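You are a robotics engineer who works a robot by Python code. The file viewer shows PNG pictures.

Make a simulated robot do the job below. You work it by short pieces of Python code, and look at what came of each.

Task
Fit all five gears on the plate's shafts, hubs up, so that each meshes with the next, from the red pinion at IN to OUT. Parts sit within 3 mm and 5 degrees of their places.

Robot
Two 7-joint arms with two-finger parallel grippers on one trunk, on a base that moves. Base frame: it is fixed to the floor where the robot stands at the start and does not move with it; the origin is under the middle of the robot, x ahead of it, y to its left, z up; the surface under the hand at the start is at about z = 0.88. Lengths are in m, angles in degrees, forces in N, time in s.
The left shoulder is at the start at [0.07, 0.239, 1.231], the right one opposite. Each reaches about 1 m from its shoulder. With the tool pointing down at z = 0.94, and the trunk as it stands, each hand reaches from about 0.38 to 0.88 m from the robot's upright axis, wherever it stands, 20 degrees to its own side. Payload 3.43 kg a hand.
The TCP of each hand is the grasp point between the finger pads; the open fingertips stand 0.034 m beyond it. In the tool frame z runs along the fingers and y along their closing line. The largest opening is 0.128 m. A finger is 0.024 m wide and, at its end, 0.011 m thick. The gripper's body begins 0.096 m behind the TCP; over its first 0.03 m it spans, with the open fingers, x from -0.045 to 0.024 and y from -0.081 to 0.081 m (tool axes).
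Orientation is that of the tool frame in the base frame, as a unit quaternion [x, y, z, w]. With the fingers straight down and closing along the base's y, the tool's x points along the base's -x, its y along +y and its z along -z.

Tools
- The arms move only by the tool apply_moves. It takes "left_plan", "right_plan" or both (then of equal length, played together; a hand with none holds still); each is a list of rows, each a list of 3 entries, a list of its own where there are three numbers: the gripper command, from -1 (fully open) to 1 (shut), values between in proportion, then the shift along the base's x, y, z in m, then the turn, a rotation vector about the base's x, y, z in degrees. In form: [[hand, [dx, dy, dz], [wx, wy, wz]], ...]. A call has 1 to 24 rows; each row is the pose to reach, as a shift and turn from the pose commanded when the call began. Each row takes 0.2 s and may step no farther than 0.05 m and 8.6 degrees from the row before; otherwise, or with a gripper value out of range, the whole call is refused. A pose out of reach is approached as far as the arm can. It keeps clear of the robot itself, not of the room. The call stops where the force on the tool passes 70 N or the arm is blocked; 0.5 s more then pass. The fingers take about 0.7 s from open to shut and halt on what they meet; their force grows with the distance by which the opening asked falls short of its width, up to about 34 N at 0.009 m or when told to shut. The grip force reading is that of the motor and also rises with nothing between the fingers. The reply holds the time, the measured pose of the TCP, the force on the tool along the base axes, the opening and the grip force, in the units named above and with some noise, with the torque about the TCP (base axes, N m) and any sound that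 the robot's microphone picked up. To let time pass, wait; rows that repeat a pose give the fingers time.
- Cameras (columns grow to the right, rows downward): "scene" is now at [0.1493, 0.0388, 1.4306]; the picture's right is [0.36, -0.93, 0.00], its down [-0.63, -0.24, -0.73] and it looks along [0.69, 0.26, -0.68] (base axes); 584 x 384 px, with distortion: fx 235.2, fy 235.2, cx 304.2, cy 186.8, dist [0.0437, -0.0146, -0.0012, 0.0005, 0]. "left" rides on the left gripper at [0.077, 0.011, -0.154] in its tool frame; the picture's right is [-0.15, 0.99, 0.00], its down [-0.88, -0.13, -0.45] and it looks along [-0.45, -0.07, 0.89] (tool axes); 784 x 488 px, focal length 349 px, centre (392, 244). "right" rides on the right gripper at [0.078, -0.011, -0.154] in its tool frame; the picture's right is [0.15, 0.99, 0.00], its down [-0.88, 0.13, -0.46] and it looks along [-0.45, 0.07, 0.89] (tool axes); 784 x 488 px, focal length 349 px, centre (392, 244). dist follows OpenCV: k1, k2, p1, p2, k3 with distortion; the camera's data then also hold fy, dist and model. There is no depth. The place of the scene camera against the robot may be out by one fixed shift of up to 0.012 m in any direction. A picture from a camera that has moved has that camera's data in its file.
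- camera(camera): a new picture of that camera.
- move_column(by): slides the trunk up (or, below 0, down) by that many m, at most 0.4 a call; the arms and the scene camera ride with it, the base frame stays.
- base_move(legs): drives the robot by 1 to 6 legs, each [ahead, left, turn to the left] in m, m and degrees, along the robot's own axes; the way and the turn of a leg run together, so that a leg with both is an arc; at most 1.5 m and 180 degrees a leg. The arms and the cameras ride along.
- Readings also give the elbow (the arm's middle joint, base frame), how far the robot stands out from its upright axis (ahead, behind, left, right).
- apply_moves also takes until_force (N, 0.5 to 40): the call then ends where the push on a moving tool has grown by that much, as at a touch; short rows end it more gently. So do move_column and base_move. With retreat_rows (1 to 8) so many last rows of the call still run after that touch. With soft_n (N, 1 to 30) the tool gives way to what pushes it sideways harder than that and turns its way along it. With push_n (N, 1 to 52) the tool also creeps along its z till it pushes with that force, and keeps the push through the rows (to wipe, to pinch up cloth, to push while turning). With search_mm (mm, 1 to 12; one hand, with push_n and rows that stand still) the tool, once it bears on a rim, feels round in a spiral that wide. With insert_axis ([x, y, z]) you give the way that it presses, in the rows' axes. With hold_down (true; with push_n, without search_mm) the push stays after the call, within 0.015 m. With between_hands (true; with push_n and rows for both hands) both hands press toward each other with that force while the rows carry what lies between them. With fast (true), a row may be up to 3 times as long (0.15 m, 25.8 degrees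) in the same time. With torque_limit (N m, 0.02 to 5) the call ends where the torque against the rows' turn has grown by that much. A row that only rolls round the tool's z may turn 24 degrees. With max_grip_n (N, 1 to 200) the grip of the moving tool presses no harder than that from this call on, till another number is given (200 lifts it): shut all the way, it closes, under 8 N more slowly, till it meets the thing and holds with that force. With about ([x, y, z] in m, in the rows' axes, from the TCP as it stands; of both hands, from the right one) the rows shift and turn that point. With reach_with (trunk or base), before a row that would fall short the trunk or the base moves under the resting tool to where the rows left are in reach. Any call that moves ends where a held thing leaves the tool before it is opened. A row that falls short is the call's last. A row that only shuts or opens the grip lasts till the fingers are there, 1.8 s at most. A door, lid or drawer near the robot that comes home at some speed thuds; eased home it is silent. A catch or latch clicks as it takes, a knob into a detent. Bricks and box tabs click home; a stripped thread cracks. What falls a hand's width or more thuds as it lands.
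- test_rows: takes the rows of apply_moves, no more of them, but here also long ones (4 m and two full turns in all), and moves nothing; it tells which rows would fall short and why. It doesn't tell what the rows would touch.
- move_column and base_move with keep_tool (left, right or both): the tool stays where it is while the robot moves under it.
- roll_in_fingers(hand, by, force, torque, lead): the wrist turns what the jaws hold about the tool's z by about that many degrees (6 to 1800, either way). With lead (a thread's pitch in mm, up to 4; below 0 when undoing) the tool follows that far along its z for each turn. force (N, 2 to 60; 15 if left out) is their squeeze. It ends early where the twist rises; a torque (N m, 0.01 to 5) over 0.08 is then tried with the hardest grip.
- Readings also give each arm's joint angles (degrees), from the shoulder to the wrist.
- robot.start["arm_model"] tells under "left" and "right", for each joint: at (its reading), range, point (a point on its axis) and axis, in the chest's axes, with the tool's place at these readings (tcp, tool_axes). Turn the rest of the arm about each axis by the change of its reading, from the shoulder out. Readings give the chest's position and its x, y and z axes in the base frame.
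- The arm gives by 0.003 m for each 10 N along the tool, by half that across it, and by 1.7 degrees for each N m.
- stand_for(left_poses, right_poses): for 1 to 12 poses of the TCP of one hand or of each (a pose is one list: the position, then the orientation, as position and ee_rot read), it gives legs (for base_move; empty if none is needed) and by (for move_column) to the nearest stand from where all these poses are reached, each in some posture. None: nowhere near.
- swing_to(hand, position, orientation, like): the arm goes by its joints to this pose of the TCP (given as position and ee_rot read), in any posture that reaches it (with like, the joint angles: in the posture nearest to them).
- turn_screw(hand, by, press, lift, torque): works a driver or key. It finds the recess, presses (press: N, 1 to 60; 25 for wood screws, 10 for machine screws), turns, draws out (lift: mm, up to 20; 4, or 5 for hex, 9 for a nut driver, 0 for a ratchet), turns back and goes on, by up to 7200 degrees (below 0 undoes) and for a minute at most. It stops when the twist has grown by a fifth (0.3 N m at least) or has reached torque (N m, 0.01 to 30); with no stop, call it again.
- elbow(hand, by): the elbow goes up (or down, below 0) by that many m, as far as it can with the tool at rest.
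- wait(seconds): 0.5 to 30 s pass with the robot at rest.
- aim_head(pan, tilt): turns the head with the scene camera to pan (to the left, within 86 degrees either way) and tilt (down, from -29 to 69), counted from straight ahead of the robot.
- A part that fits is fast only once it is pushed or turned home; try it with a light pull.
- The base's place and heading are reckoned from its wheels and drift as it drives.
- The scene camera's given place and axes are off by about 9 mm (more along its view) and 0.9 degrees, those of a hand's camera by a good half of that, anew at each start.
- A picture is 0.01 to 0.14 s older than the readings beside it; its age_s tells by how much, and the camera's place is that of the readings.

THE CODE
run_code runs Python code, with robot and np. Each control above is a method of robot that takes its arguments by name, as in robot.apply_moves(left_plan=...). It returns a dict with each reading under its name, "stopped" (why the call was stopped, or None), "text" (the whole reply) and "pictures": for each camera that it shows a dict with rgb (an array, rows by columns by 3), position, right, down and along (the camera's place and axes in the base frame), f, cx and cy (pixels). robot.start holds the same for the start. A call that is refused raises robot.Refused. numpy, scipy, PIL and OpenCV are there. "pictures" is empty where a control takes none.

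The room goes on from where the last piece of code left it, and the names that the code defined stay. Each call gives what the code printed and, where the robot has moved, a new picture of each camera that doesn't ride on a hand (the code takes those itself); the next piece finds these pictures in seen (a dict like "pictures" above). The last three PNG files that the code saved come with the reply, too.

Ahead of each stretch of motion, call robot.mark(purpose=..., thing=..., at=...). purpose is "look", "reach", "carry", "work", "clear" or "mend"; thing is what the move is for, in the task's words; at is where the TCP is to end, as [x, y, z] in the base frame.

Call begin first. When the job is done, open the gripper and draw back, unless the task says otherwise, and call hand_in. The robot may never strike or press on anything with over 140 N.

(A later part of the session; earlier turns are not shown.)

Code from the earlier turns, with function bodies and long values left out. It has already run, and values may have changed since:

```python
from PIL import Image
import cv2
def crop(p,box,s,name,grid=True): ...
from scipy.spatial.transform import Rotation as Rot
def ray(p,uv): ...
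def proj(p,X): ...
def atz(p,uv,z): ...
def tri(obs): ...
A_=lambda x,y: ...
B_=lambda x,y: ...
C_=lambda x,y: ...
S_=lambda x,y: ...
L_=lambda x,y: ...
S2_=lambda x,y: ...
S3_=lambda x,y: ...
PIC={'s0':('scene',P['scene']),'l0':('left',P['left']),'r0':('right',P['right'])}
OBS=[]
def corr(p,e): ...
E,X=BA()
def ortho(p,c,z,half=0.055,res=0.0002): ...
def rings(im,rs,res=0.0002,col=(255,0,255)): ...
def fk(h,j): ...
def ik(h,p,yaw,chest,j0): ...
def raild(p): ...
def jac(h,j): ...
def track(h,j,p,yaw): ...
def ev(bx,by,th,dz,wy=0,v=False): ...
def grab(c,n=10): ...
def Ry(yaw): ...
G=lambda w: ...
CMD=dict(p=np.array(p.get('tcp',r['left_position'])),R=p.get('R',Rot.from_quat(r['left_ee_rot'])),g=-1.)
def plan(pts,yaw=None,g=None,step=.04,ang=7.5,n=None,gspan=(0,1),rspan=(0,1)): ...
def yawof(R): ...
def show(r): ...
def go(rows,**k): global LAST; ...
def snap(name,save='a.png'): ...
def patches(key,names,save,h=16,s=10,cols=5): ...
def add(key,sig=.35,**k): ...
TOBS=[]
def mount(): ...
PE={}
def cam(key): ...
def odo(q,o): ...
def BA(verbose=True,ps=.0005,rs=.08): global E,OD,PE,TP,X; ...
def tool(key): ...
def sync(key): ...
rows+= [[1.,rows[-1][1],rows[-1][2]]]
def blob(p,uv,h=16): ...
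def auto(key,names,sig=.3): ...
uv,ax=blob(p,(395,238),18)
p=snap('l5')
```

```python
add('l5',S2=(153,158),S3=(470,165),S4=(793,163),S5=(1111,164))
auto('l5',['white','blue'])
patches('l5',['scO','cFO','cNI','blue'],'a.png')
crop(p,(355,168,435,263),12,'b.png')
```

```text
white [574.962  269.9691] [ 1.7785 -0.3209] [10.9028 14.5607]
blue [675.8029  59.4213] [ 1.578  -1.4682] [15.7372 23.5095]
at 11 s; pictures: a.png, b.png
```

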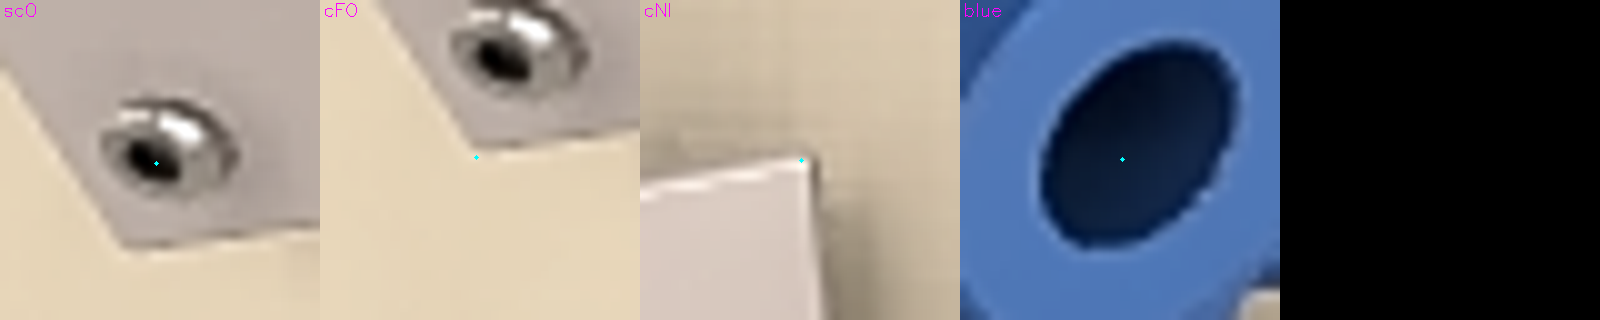

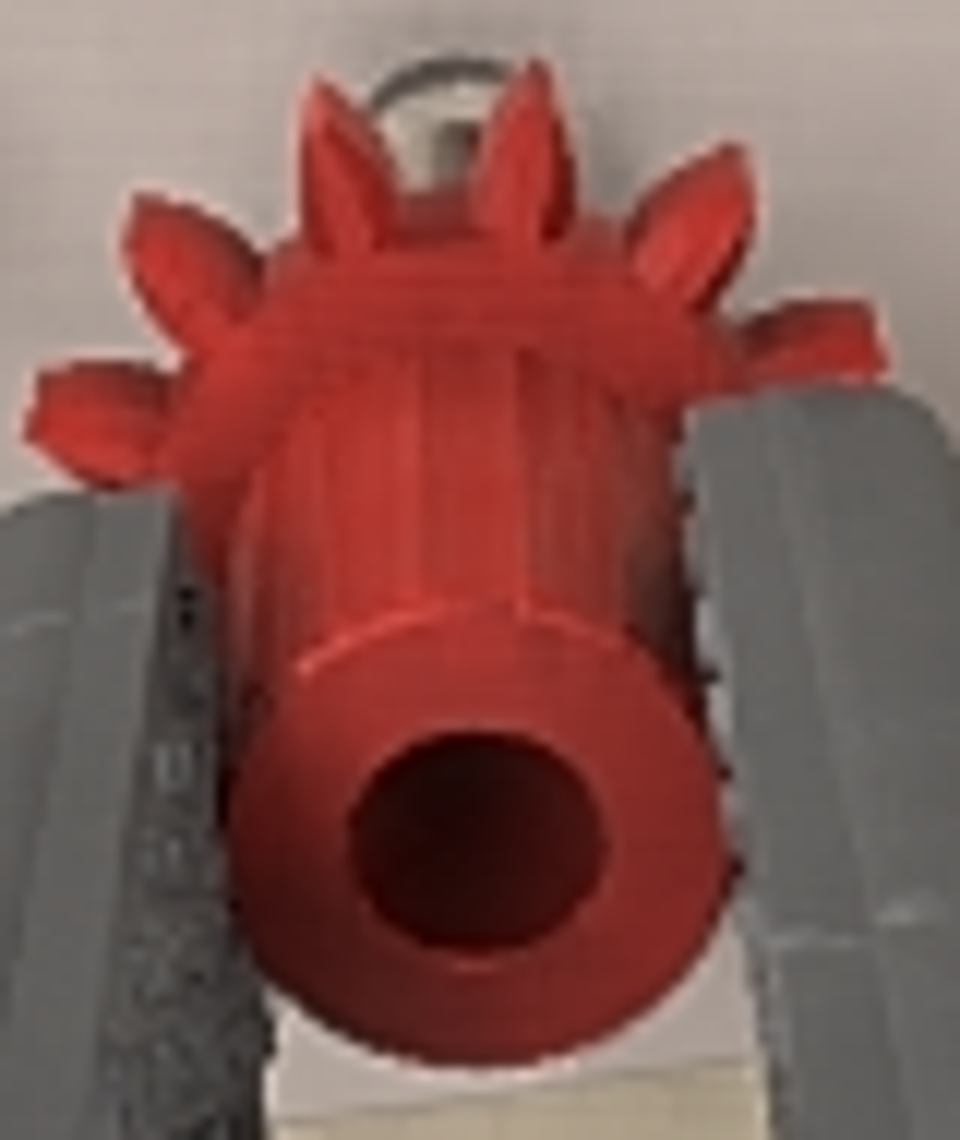

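```python
add('l5',scO=(153,161));add('l5',sig=.6,cFO=(478,151),cNI=(810,155))
BA()
def inhand(kg,uv):
    t,R=tool(kg);w=atz(cam(kg),uv,X['white'][2]);return R.T@(w-t),w
h,w=inhand('l4',(394.83,238.0));print(h,w)
def held(key,uv,hz):
    "world place of the held hub's top"
    t,R=tool(key);return atz(cam(key),uv,t[2]-hz),t,R
print(held('l5',(394.83,238.0),h[2]))
C=cam('l5')
im=cv2.resize(p['rgb'],None,fx=4,fy=4,interpolation=cv2.INTER_CUBIC)
for n in ['S2','S3','S4','S5']:
    for z in (X[n][2]-.04,X['cFI'][2]):
        for a in np.radians(np.arange(0,360,20)):
            cv2.circle(im,tuple((proj(C,[X[n][0]+.007*np.cos(a),X[n][1]+.007*np.sin(a),z])*4).round().astype(int).tolist()),1,(0,255,255),-1)
Image.fromarray(im[550:1250,100:1500]).save('a.png')
```

```text
cost 77.67388863275981 153 odo [ 0.0003 -0.0003  0.0029] tp [ 0.0014 -0.0027 -0.0001 -0.0004]
left [-2.794  -4.5799 11.5074] [-0.0908  0.0902  0.5526] sd [0.3305 1.0011 1.6497] [0.0887 0.0877 0.0897]
S1 [0.6569 0.1762 0.9406] [0.8 0.4 1.9]
S2 [0.646  0.1247 0.9406] [0.8 0.4 1.9]
S3 [0.6771 0.0785 0.9523] [0.8 0.4 1.9]
S4 [0.6629 0.0295 0.9639] [0.8 0.4 1.9]
S5 [ 0.6925 -0.0263  0.9755] [0.9 0.5 1.9]
blue [0.5724 0.3387 0.9242] [0.9 0.7 2. ]
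cFI [0.7151 0.2286 0.8968] [0.9 0.5 1.9]
cFO [ 0.7707 -0.0859  0.8968] [1.  0.6 1.9]
cNI [0.5686 0.2023 0.8968] [0.8 0.5 1.9]
cNO [ 0.6241 -0.1118  0.8968] [1.  0.6 1.9]
green [0.5005 0.4487 0.9242] [1.2 1.  2. ]
red [0.8145 0.0093 0.9242] [1.  0.4 2. ]
scI [0.7068 0.2158 0.8996] [0.9 0.5 1.9]
scO [ 0.7586 -0.077   0.8996] [0.9 0.5 1.9]
white [0.7157 0.3161 0.9242] [0.9 0.6 2. ]
yellow [0.6653 0.514  0.9242] [1.3 1.1 2. ]
l0 [-0.  -0.1 -0.1] [ 0.03 -0.01  0.01]
l1 [-0.   0.1  0. ] [-0.02 -0.04  0.02]
l2 [-0.4  0.1 -0.7] [0.01 0.09 0.  ]
l3 [0.2 0.2 0.2] [-0.03  0.02 -0.03]
l4 [ 0.1 -0.4 -0.1] [0.03 0.01 0.02]
l5 [-0.   0.1  0.6] [-0.03 -0.06 -0.01]
tool res [ 0.3 -0.2  0.1  0.1  0.2  0.5 -0.3 -0.2 -0.4 -0.3  0.2 -0.1]
[np.float64(52.6), np.float64(55.7), np.float64(51.0), np.float64(63.2)]
[-0.0004  0.0002  0.0165] [0.8143 0.0099 0.9242]
(array([0.6561, 0.1759, 0.9947]), array([0.6551, 0.1759, 1.0112]), array([[-0.9852, -0.1712, -0.0043],
       [-0.1712,  0.9852,  0.0014],
       [ 0.004 ,  0.0021, -1.    ]]))
at 11 s; pictures: a.png
```

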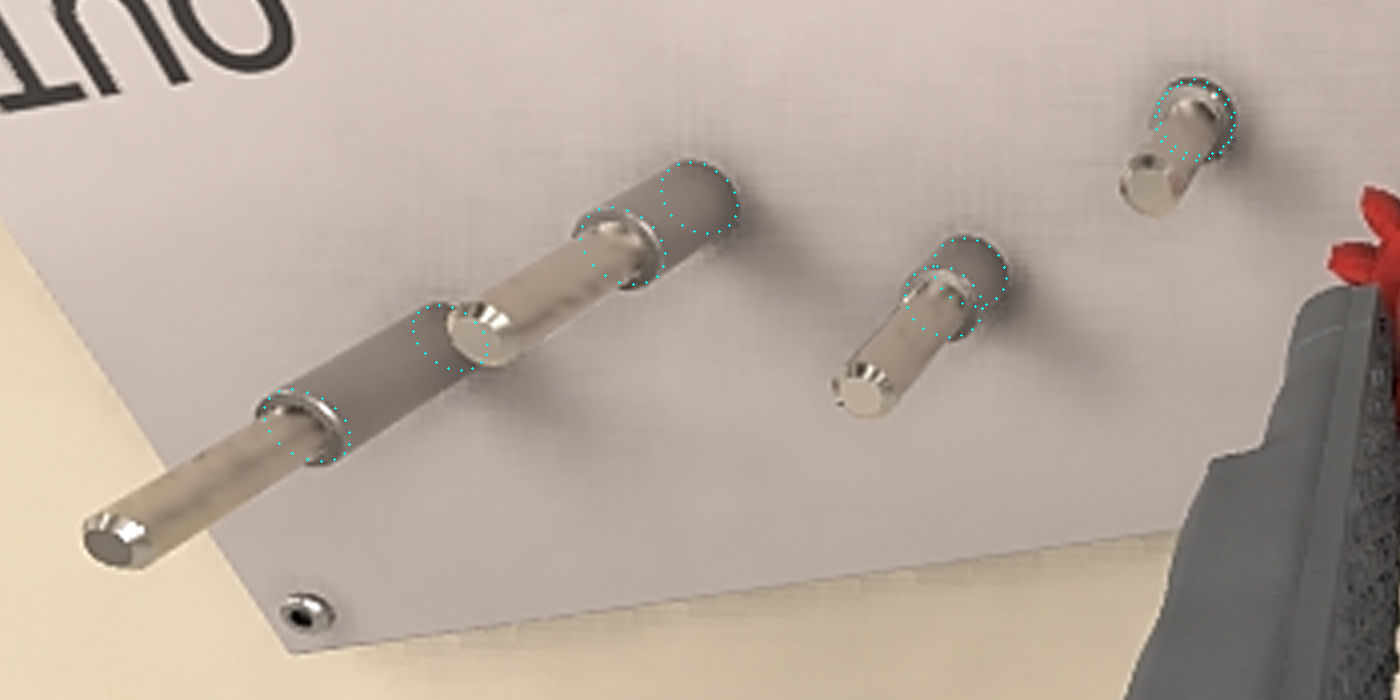

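```python
sync('l5')
t=X['S1']-Ry(10).apply(h)
robot.mark(purpose='carry',thing='red pinion',at=[*t[:2],.963])
def down(t,z1,z2,yaw,step=.005):
    r0=plan([[*t[:2],z1]],yaw);g,d,w=r0[-1];n=int(np.ceil((z1-z2)/step))
    return r0+[[g,[d[0],d[1],d[2]-(z1-z2)*i/n],w] for i in range(1,n+1)]
r=go(down(t,1.008,.957,10),until_force=7);print(r['text'][:300]);p=snap('l6');print(tool('l6'))
```

```text
t 14.5 stop stopped in row 12 (left hand): the force on the tool changed by as much as was asked; the commanded pose now lies on the row's line, as far along as the tool got p [0.6564, 0.1765, 0.9599] yaw 10.6 z [-0.006  0.003] F [-3.4, 3.2, 1.9] T [0.08, 0.05, 0.01] w 0.0207 33.9 j [1.9, 105.0, -21.0, 119.4, -85.5, 66.5, -104.2] el [0.493, 0.4394, 1.3355] chest [0.0036, 0.0006, 1.2307]
clock: 14.5
left_position: [0.6564, 0.1765, 0.9599]
left_ee_rot: [-0.092, 0.996, 0.002, -0.003]
left_wrist_force: [-3.4, 3.2, 1.9]
left_torque: [0.08, 0.05, 0.01]
left_width: 0.0207
left_finger_force: 33.9
left_joint angles: [1.9, 105.0, -21.0, 119.4, -85.5, 66.5, -104.2]
left_elbow: [0.493, 0.4394,
(array([0.6563, 0.1755, 0.9607]), array([[-0.983 , -0.1836, -0.0051],
       [-0.1836,  0.983 ,  0.0048],
       [ 0.0042,  0.0057, -1.    ]]))
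at 14 s; pictures: scene, a.png
```

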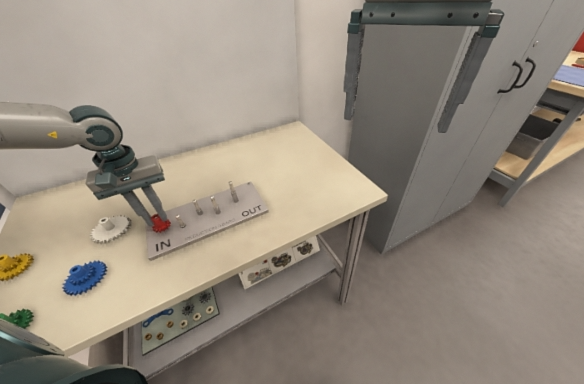

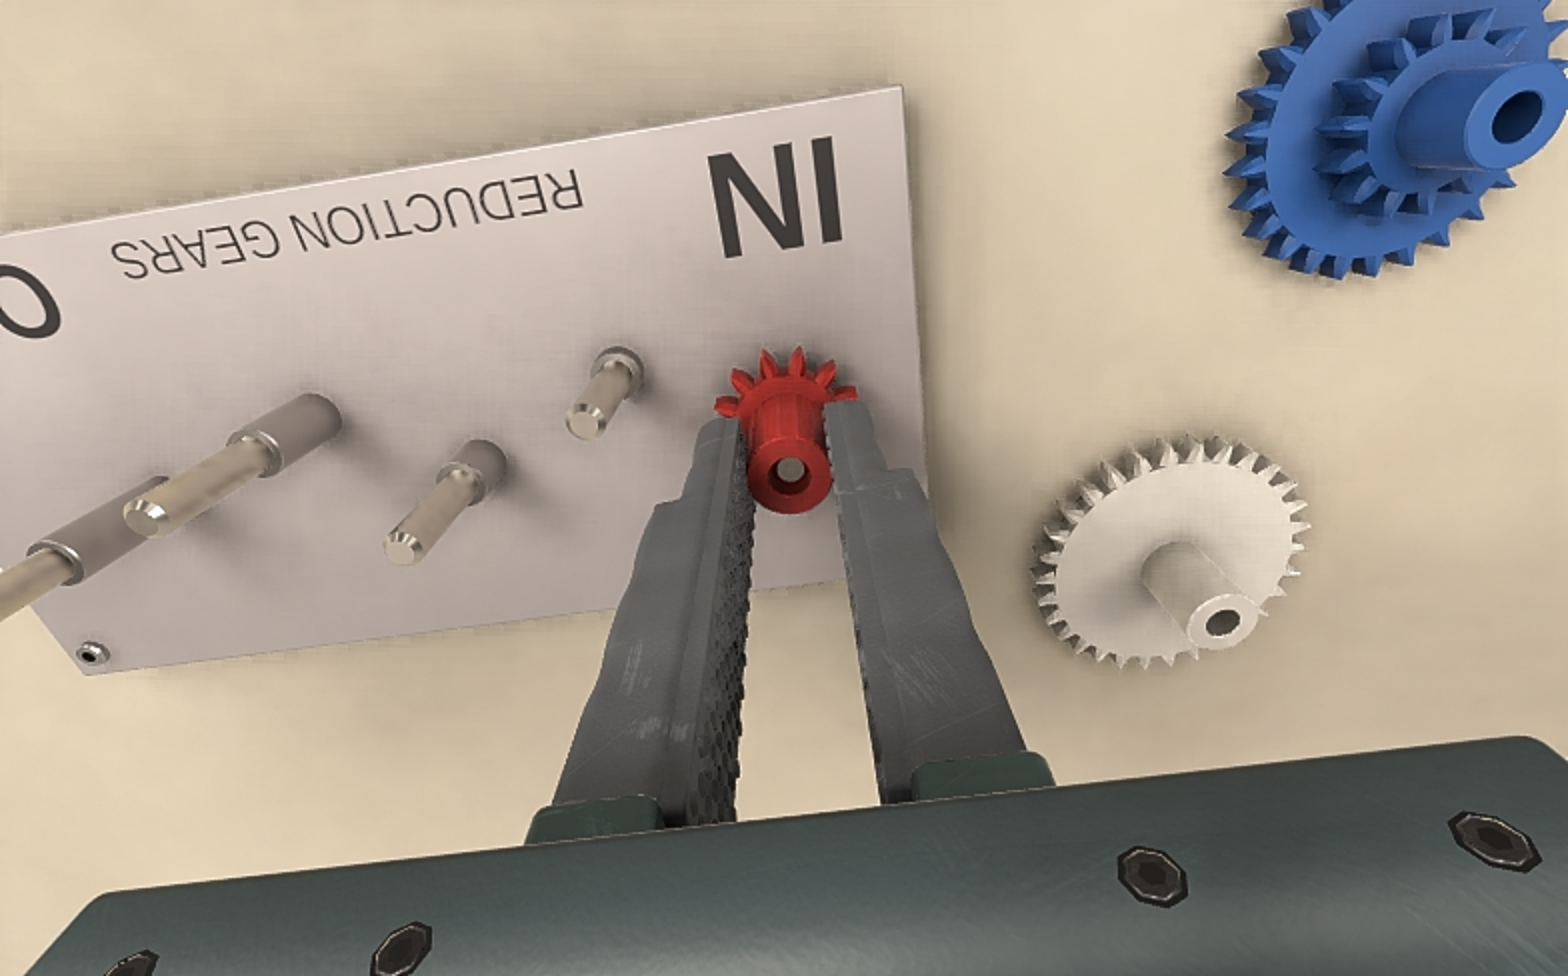

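```python
sync('l6');SEAT=tool('l6')[0][2]-h[2]-X['S1'][2];print(SEAT)
def release(z):
    g=G(.042);CMD['g']=g
    return [[g,[0,0,0],[0,0,0]]]
def nextgear(n,yaw,zt,key):
    pre=release(zt);c=CMD['p']
    rows=pre+plan([[*c[:2],zt],[*X[n][:2],min(zt,1.015)],[*X[n][:2],.985]],yaw,G(.055),rspan=(.15,1),gspan=(.2,1))
    tr=robot.test_rows(left_plan=rows)['text'];print(tr)
    assert 'every row is in reach' in tr
    robot.mark(purpose='clear',thing=CUR,at=c.tolist());go(pre)
    robot.mark(purpose='reach',thing=n+' gear',at=[*X[n][:2],.941]);go(rows[1:]);return snap(key)
CUR='red pinion'
p=nextgear('yellow',25,1.02,'l7');auto('l7',['yellow'])
patches('l6',['S1','S2','S3','S4','scO','white','blue','cNI','cFO'],'b.png')
```

```text
0.003500091991506804
every row is in reach
t 16.3 stop None p [0.6567, 0.176, 0.959] yaw 10.1 z [-0.     0.002] F [-0.5, 0.1, 0.8] T [-0.01, 0.01, 0.0] w 0.0419 0.1 j [2.6, 105.5, -22.2, 119.7, -85.7, 65.6, -104.6] el [0.493, 0.4412, 1.3384] chest [0.0043, 0.0003, 1.2308]
t 19.5 stop None p [0.6665, 0.514, 0.985] yaw 24.6 z [0.008 0.002] F [1.1, -0.7, -0.3] T [-0.02, 0.01, 0.03] w 0.056 0.0 j [36.4, 121.2, -77.2, 90.5, -60.7, 56.5, -151.9] el [0.368, 0.5026, 1.3889] chest [0.0036, -0.0003, 1.2306]
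yellow [391.2276 202.6898] [-1.9828  1.4917] [16.0078 17.0251]
at 20 s; pictures: scene, a.png, b.png
```

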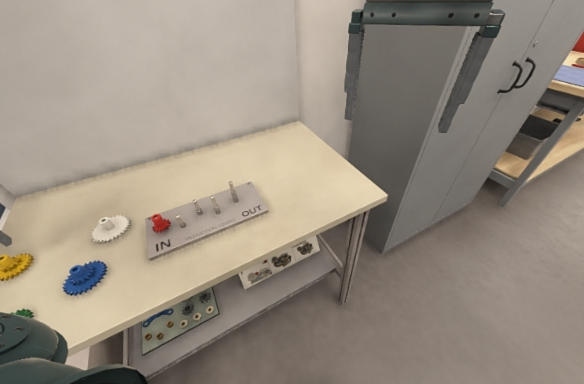

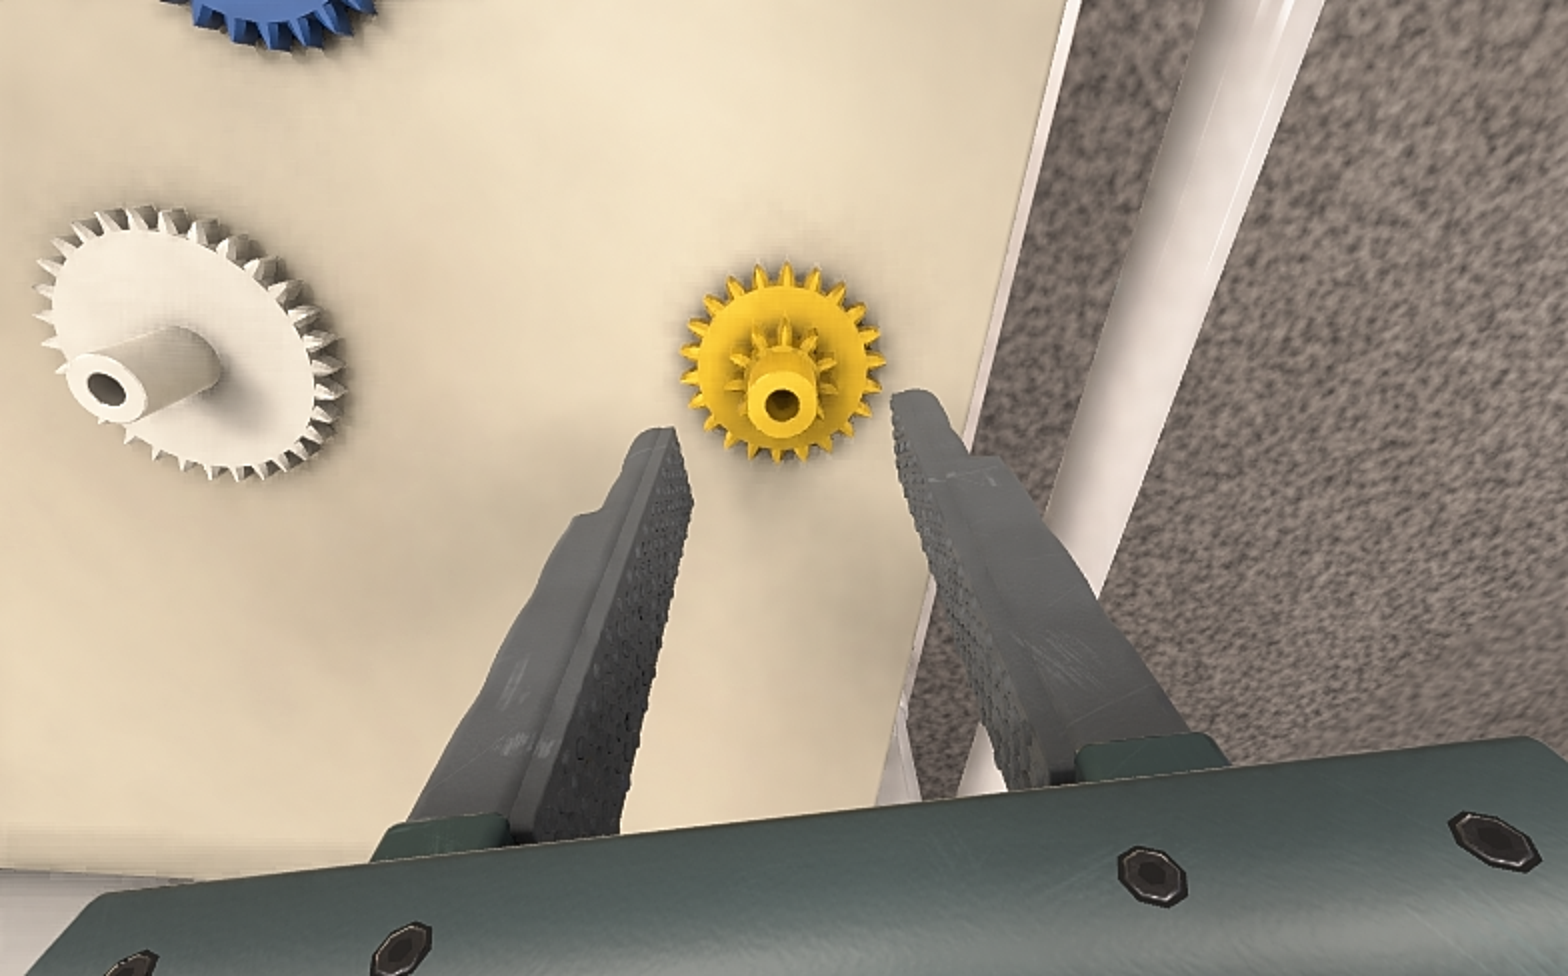

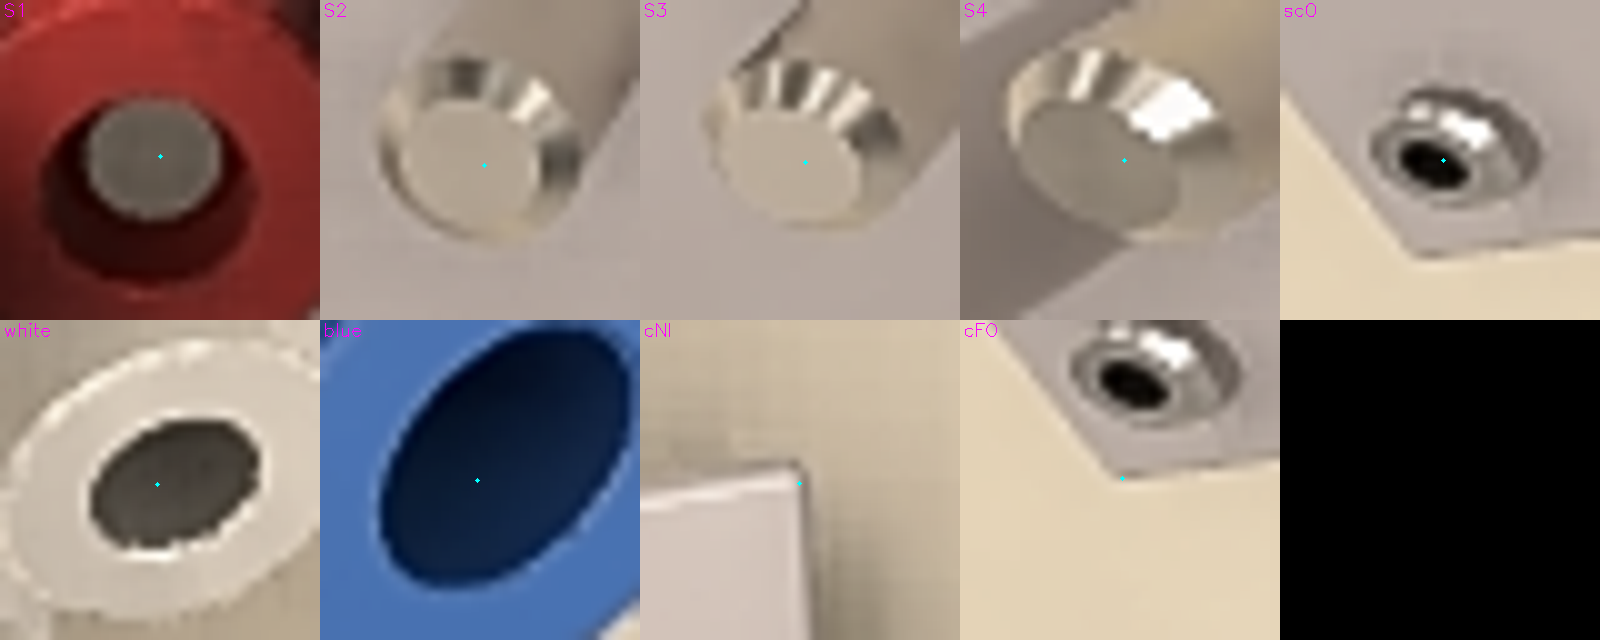

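```python
add('l6',S1=(153,158),S2=(470,162),S3=(790,166),S4=(1100,164),scO=(1434,164),white=(175,484),blue=(505,458));add('l6',sig=.6,cNI=(802,462),cFO=(1117,479))
auto('l7',['white']);BA()
def polar(C,p,c,z,r0=.010,r1=.05,res=.0002,da=.225):
    a=np.radians((np.arange(int(360/da))+.5)*da);rr=r1-(np.arange(int(round((r1-r0)/res)))+.5)*res
    W=np.stack([c[0]+rr[:,None]*np.cos(a),c[1]+rr[:,None]*np.sin(a),np.full((len(rr),len(a)),z)],-1);uv=proj(C,W)-.5
    return cv2.remap(p['rgb'],uv[...,0].astype('f4'),uv[...,1].astype('f4'),cv2.INTER_CUBIC)
def teeth(im,N,ph,R,res):
    im=im.copy();n=im.shape[0]/2
    for k in range(N):
        a=np.radians(ph+360*k/N);f=lambda r:(int(round(n-r/res*np.sin(a))),int(round(n-r/res*np.cos(a))))
        cv2.line(im,f(R-.005),f(R),(255,0,255),1)
    cv2.circle(im,(int(n),int(n)),int(.011/res),(0,255,255),1)
    return im
C=cam('l7');hz=X['yellow'][2]
Image.fromarray(np.hstack([rings(ortho(C,X['yellow'],hz-d,.04,.0001),[.011,.0196,.0364],.0001) for d in (.034,.022)])).save('a.png')
```

```text
white [ 53.247  194.7387] [-0.1969  0.8717] [13.2442 21.3771]
cost 89.76695422025172 175 odo [ 0.001  -0.0001  0.0023] tp [ 0.0014 -0.0027 -0.0001 -0.0006]
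left [-2.5936 -4.4452 11.5067] [-0.055   0.0507  0.5829] sd [0.2902 0.9718 1.6367] [0.0831 0.0741 0.0642]
S1 [0.6568 0.176  0.9416] [0.8 0.3 1.9]
S2 [0.6458 0.1247 0.9416] [0.8 0.3 1.9]
S3 [0.6769 0.0786 0.953 ] [0.8 0.3 1.8]
S4 [0.6627 0.0297 0.9645] [0.8 0.4 1.8]
S5 [ 0.6923 -0.0261  0.976 ] [0.9 0.5 1.8]
blue [0.5725 0.3387 0.9246] [0.7 0.5 1.8]
cFI [0.715  0.2285 0.8973] [0.8 0.4 1.9]
cFO [ 0.7703 -0.0856  0.8973] [0.9 0.5 1.9]
cNI [0.5686 0.2023 0.8973] [0.7 0.4 1.9]
cNO [ 0.6239 -0.1115  0.8973] [0.9 0.6 1.9]
green [0.5011 0.4486 0.9246] [1.  0.8 1.8]
red [0.8141 0.0094 0.9246] [0.9 0.4 1.8]
scI [0.7067 0.2157 0.9002] [0.8 0.4 1.9]
scO [ 0.7582 -0.0767  0.9002] [0.9 0.5 1.9]
white [0.7157 0.3161 0.9246] [0.8 0.4 1.8]
yellow [0.666  0.5132 0.9246] [0.9 0.6 1.8]
l0 [-0.  -0.1 -0. ] [ 0.03 -0.01  0.01]
l1 [0.  0.2 0. ] [-0.03 -0.02  0.01]
l2 [-0.4  0.1 -0.8] [ 0.01  0.11 -0.  ]
l3 [0.2 0.1 0. ] [-0.01  0.03 -0.03]
l4 [ 0.1 -0.5 -0.1] [0.04 0.   0.02]
l5 [-0.2  0.2  0.4] [-0.04 -0.03 -0.02]
l6 [0.2 0.2 0.9] [-0.03 -0.06  0.04]
l7 [ 0.1 -0.2 -0.2] [ 0.02 -0.01 -0.  ]
tool res [ 0.3 -0.   0.2  0.2  0.2  0.3 -0.3 -0.3 -0.4 -0.3  0.1 -0.2]
[np.float64(52.4), np.float64(55.6), np.float64(50.9), np.float64(63.1)]
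at 20 s; pictures: a.png
```

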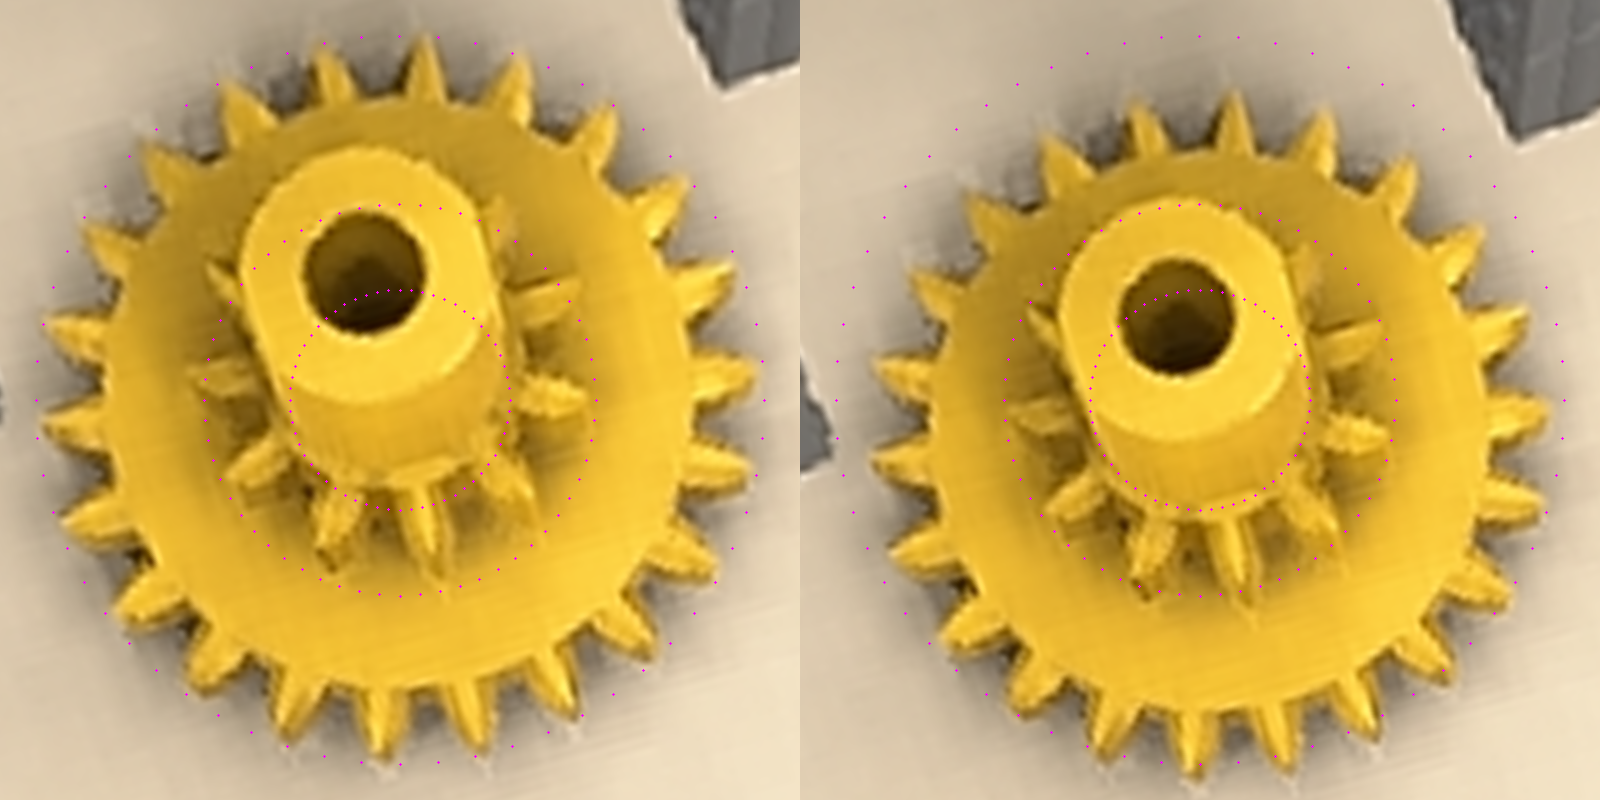

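```python
def grasp(n,key0,key,yaw):
    sync(key0);z=X[n][2]+.0165
    robot.mark(purpose='reach',thing=n+' gear',at=[*X[n][:2],z])
    rows=plan([[*X[n][:2],z]],yaw,G(.04),step=.02);rows+= [[1.,rows[-1][1],rows[-1][2]]]
    go(rows);p=snap(key,None);print(tool(key)[0]);crop(p,(355,198,435,268),12,'a.png');return p
p=grasp('yellow','l7','l8',25)
a=teeth(ortho(cam('l8'),X['yellow'],hz-.034,.04,.0001),22,-3.6,.038,.0001)
b=teeth(ortho(cam('l6'),X['S1'],hz+.020-.034,.04,.0001),13,175.5,.025,.0001)
Image.fromarray(np.hstack([a,b])).save('b.png')
```

```text
t 21.0 stop None p [0.6641, 0.5125, 0.9417] yaw 25.1 z [ 0.001 -0.004] F [0.6, 0.4, 1.3] T [0.03, -0.03, 0.0] w 0.0203 33.9 j [36.7, 118.2, -81.3, 90.3, -61.3, 52.1, -151.0] el [0.3797, 0.5039, 1.3743] chest [0.0038, -0.0002, 1.2306]
[0.6639 0.5122 0.9423]
at 21 s; pictures: scene, a.png, b.png
```

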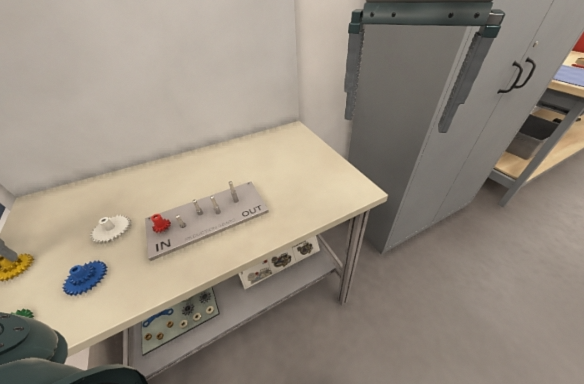

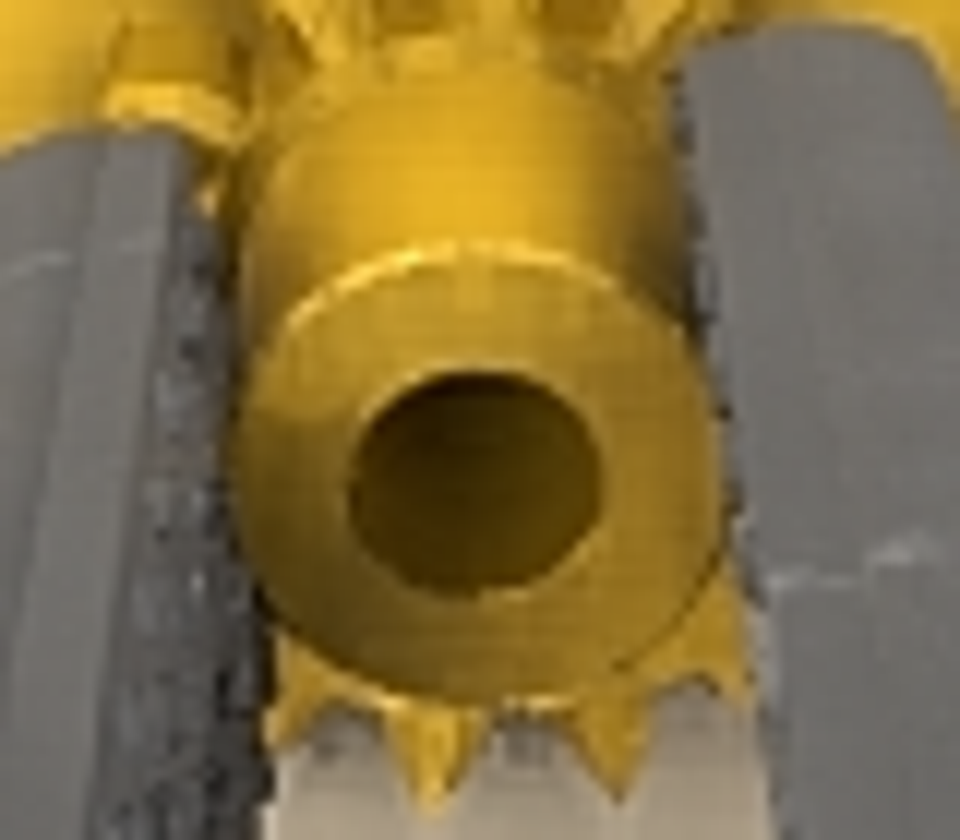

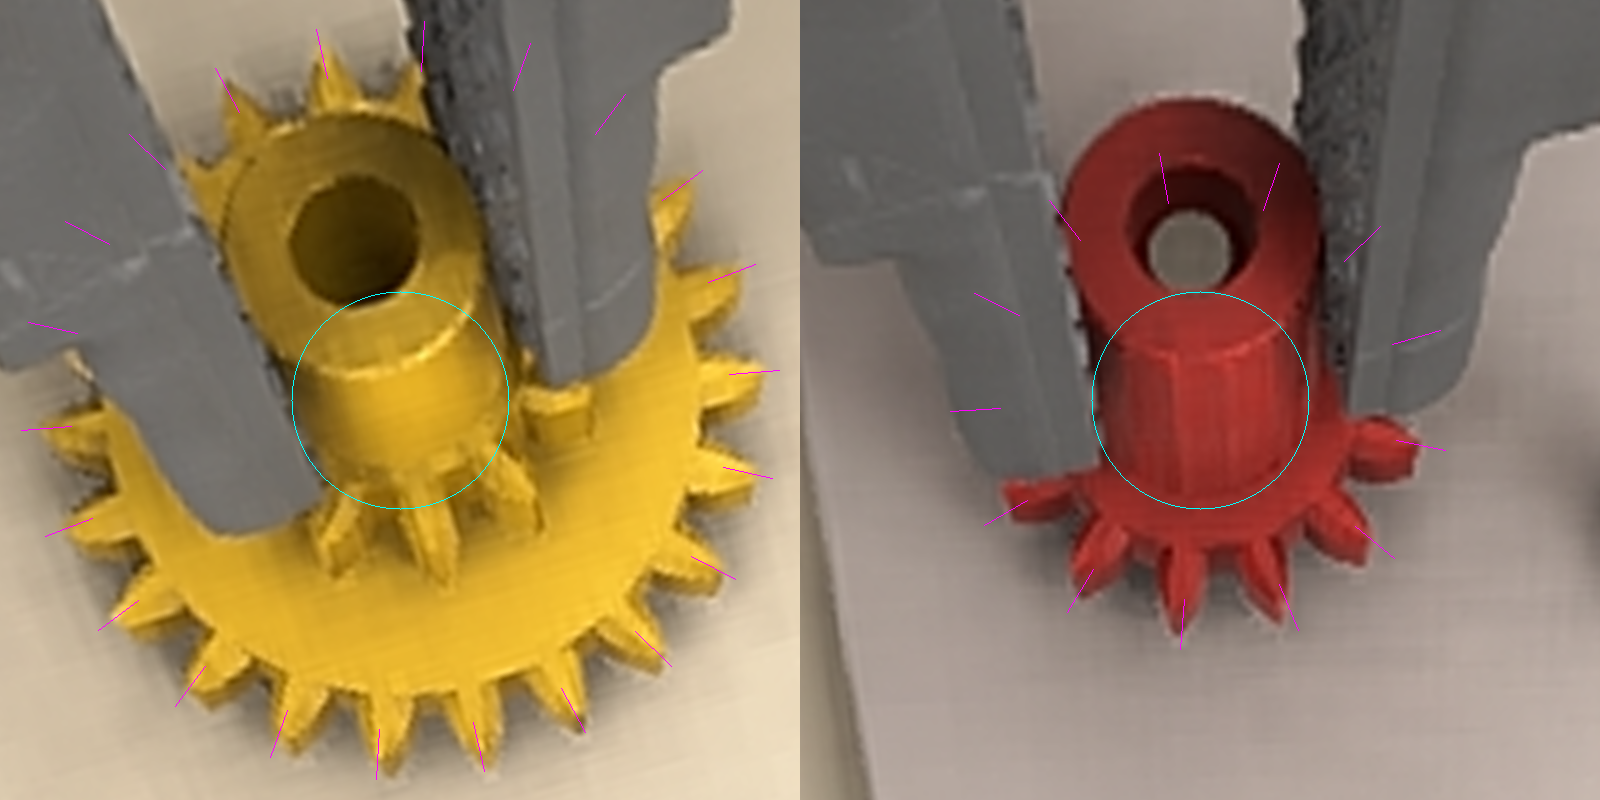

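```python
def meshyaw(A,B,NA,phA,NB,phB,yaw_now,near):
    d=X[B]-X[A];th=np.degrees(np.arctan2(d[1],d[0]));pA,pB=360/NA,360/NB
    a=(th-phA)/pA;want=th+180-(.5-a)*pB;y=yaw_now+want-phB
    return y-pB*np.round((y-near)/pB)
def tyaw(k): return yawof(Rot.from_matrix(tool(k)[1]))
UV=(394.67,238.33);h,w=inhand('l8',UV);print(h,w)
yaw=meshyaw('S1','S2',13,172.5,22,-3.3,tyaw('l8'),12);print(yaw)
def carry(n,S,kg,key,yaw,zt):
    sync(kg);t=X[S]-Ry(yaw).apply(h);zh=X[S][2]+.043+h[2]+.012
    rows=plan([[*CMD['p'][:2],zt[0]],[*t[:2],zt[1]],[*t[:2],zh]],yaw,rspan=(.15,.9))
    tr=robot.test_rows(left_plan=rows)['text'];print(tr);assert 'every row is in reach' in tr
    robot.mark(purpose='carry',thing=n+' gear',at=[*t[:2],t[2]+.003]);go(rows);p=snap(key)
    print('held',held(key,UV,h[2])[0],'shaft',X[S],'yaw',tyaw(key));return p
p=carry('yellow','S2','l8','l9',yaw,(1.02,1.035))
patches('l9',['S1','S3','S4','S5','scO','scI','white','blue','cNI','cFO'],'b.png')
```

```text
[-0.0018 -0.0002  0.0177] [0.6657 0.5127 0.9246]
17.686427609694377
every row is in reach
t 24.5 stop None p [0.6454, 0.126, 1.0147] yaw 17.7 z [-0.001 -0.006] F [-0.4, -0.6, -0.9] T [-0.01, 0.02, 0.01] w 0.0203 33.8 j [-9.2, 114.6, -7.4, 122.3, -77.1, 62.7, -92.7] el [0.5071, 0.4016, 1.3995] chest [0.0046, -0.0002, 1.231]
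held [0.6469 0.1244 0.9967] shaft [0.6458 0.1247 0.9416] yaw 17.73793196531442
at 24 s; pictures: scene, a.png, b.png
```

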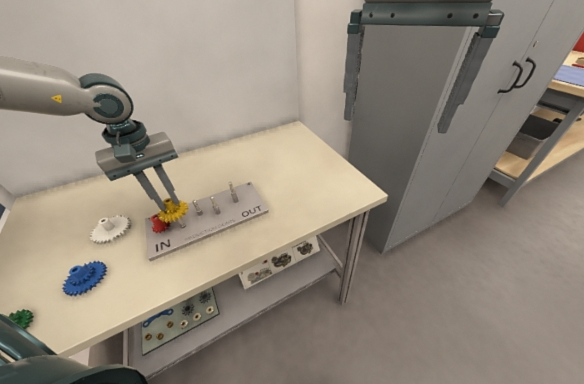

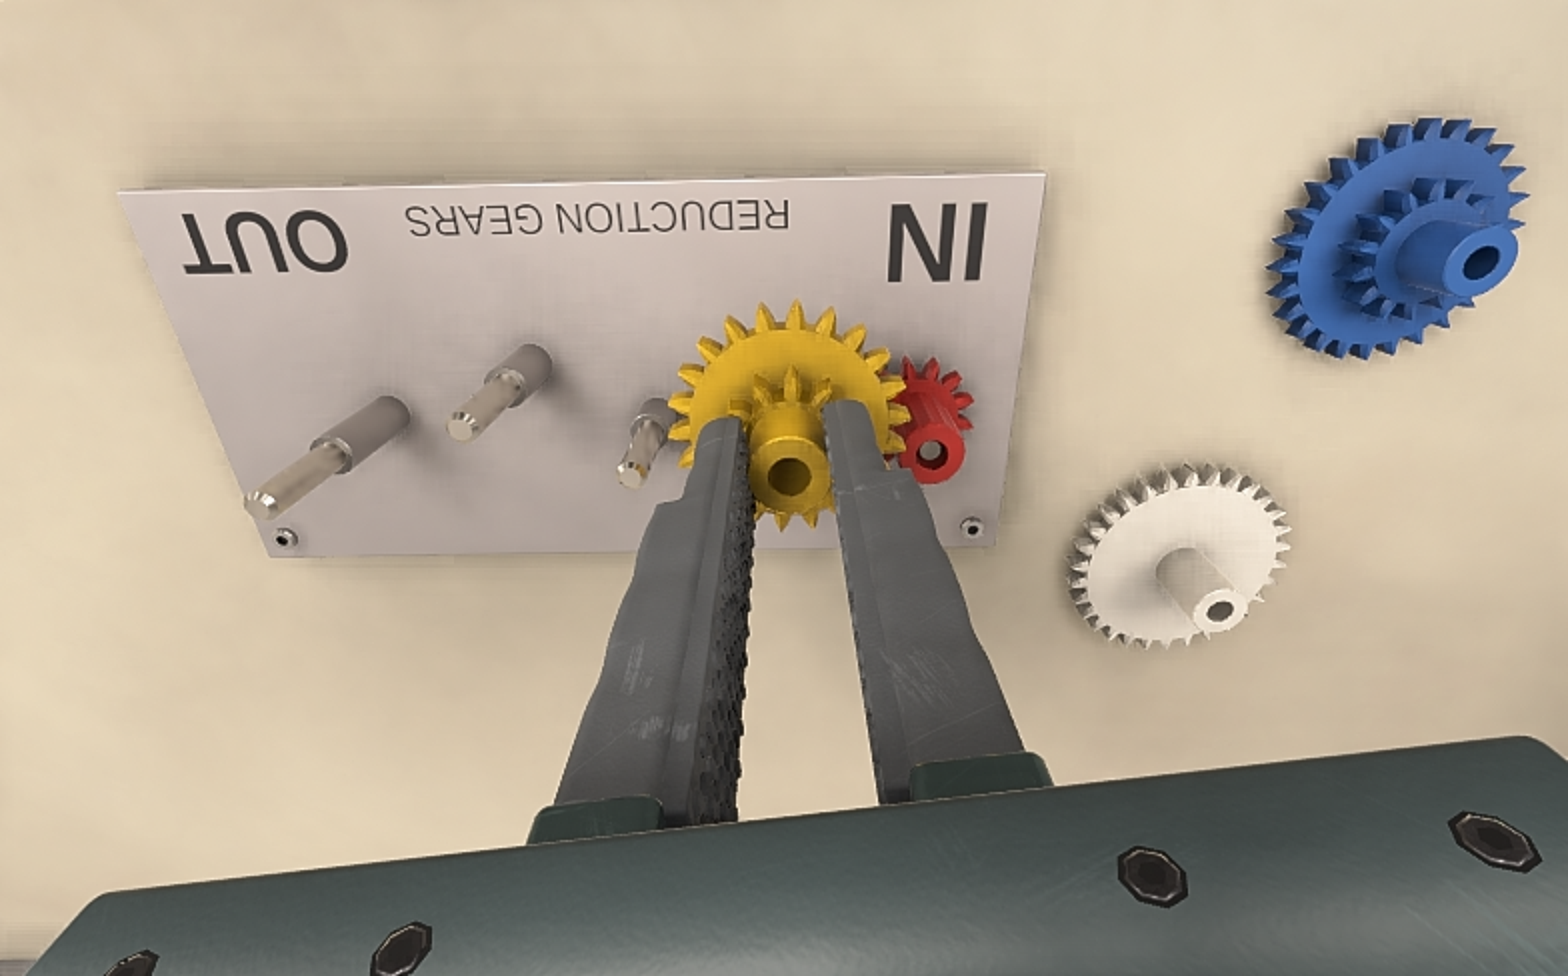

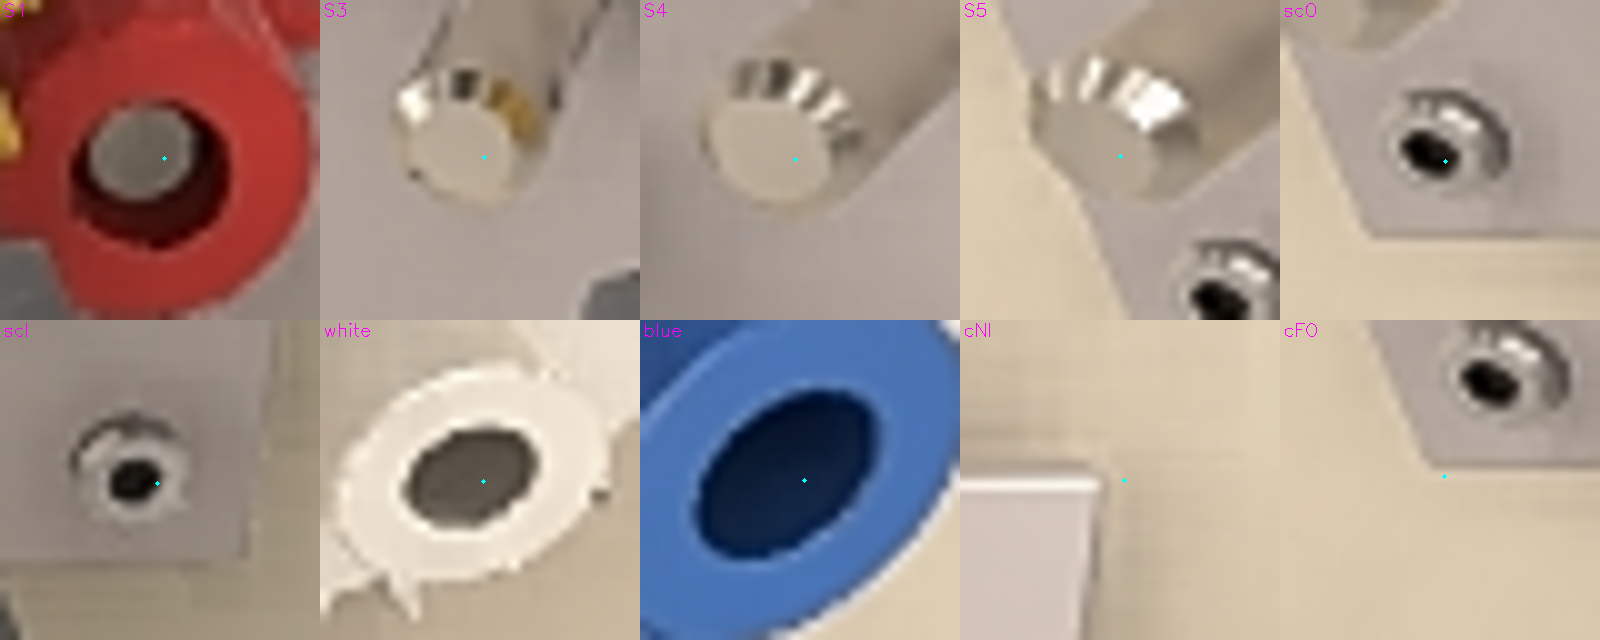

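```python
add('l9',S1=(142,152),S3=(461,151),S4=(772,151),S5=(1099,148),scO=(1430,154),scI=(135,481),white=(471,477),blue=(787,474));add('l9',sig=.6,cNI=(1101,481),cFO=(1430,467))
BA(False,ps=.0007,rs=.1);h,w=inhand('l8',UV);print(h,held('l9',UV,h[2])[0],X['S2'],PE['l9'])
b=teeth(ortho(cam('l9'),X['S1'],hz+.020-.034,.04,.0001),13,172.5,.025,.0001)
w=held('l9',UV,h[2])[0];a=teeth(ortho(cam('l9'),w,w[2]-.034,.04,.0001),22,5.65,.038,.0001)
Image.fromarray(np.hstack([a,b])).save('b.png');crop(p,(355,198,435,268),12,'a.png')
```

```text
[-0.002  -0.0002  0.0179] [0.6474 0.1258 0.9965] [0.6461 0.1247 0.9412] [ 0.0011  0.0003  0.0001 -0.0003 -0.0002 -0.0003]
at 24 s; pictures: b.png, a.png
```

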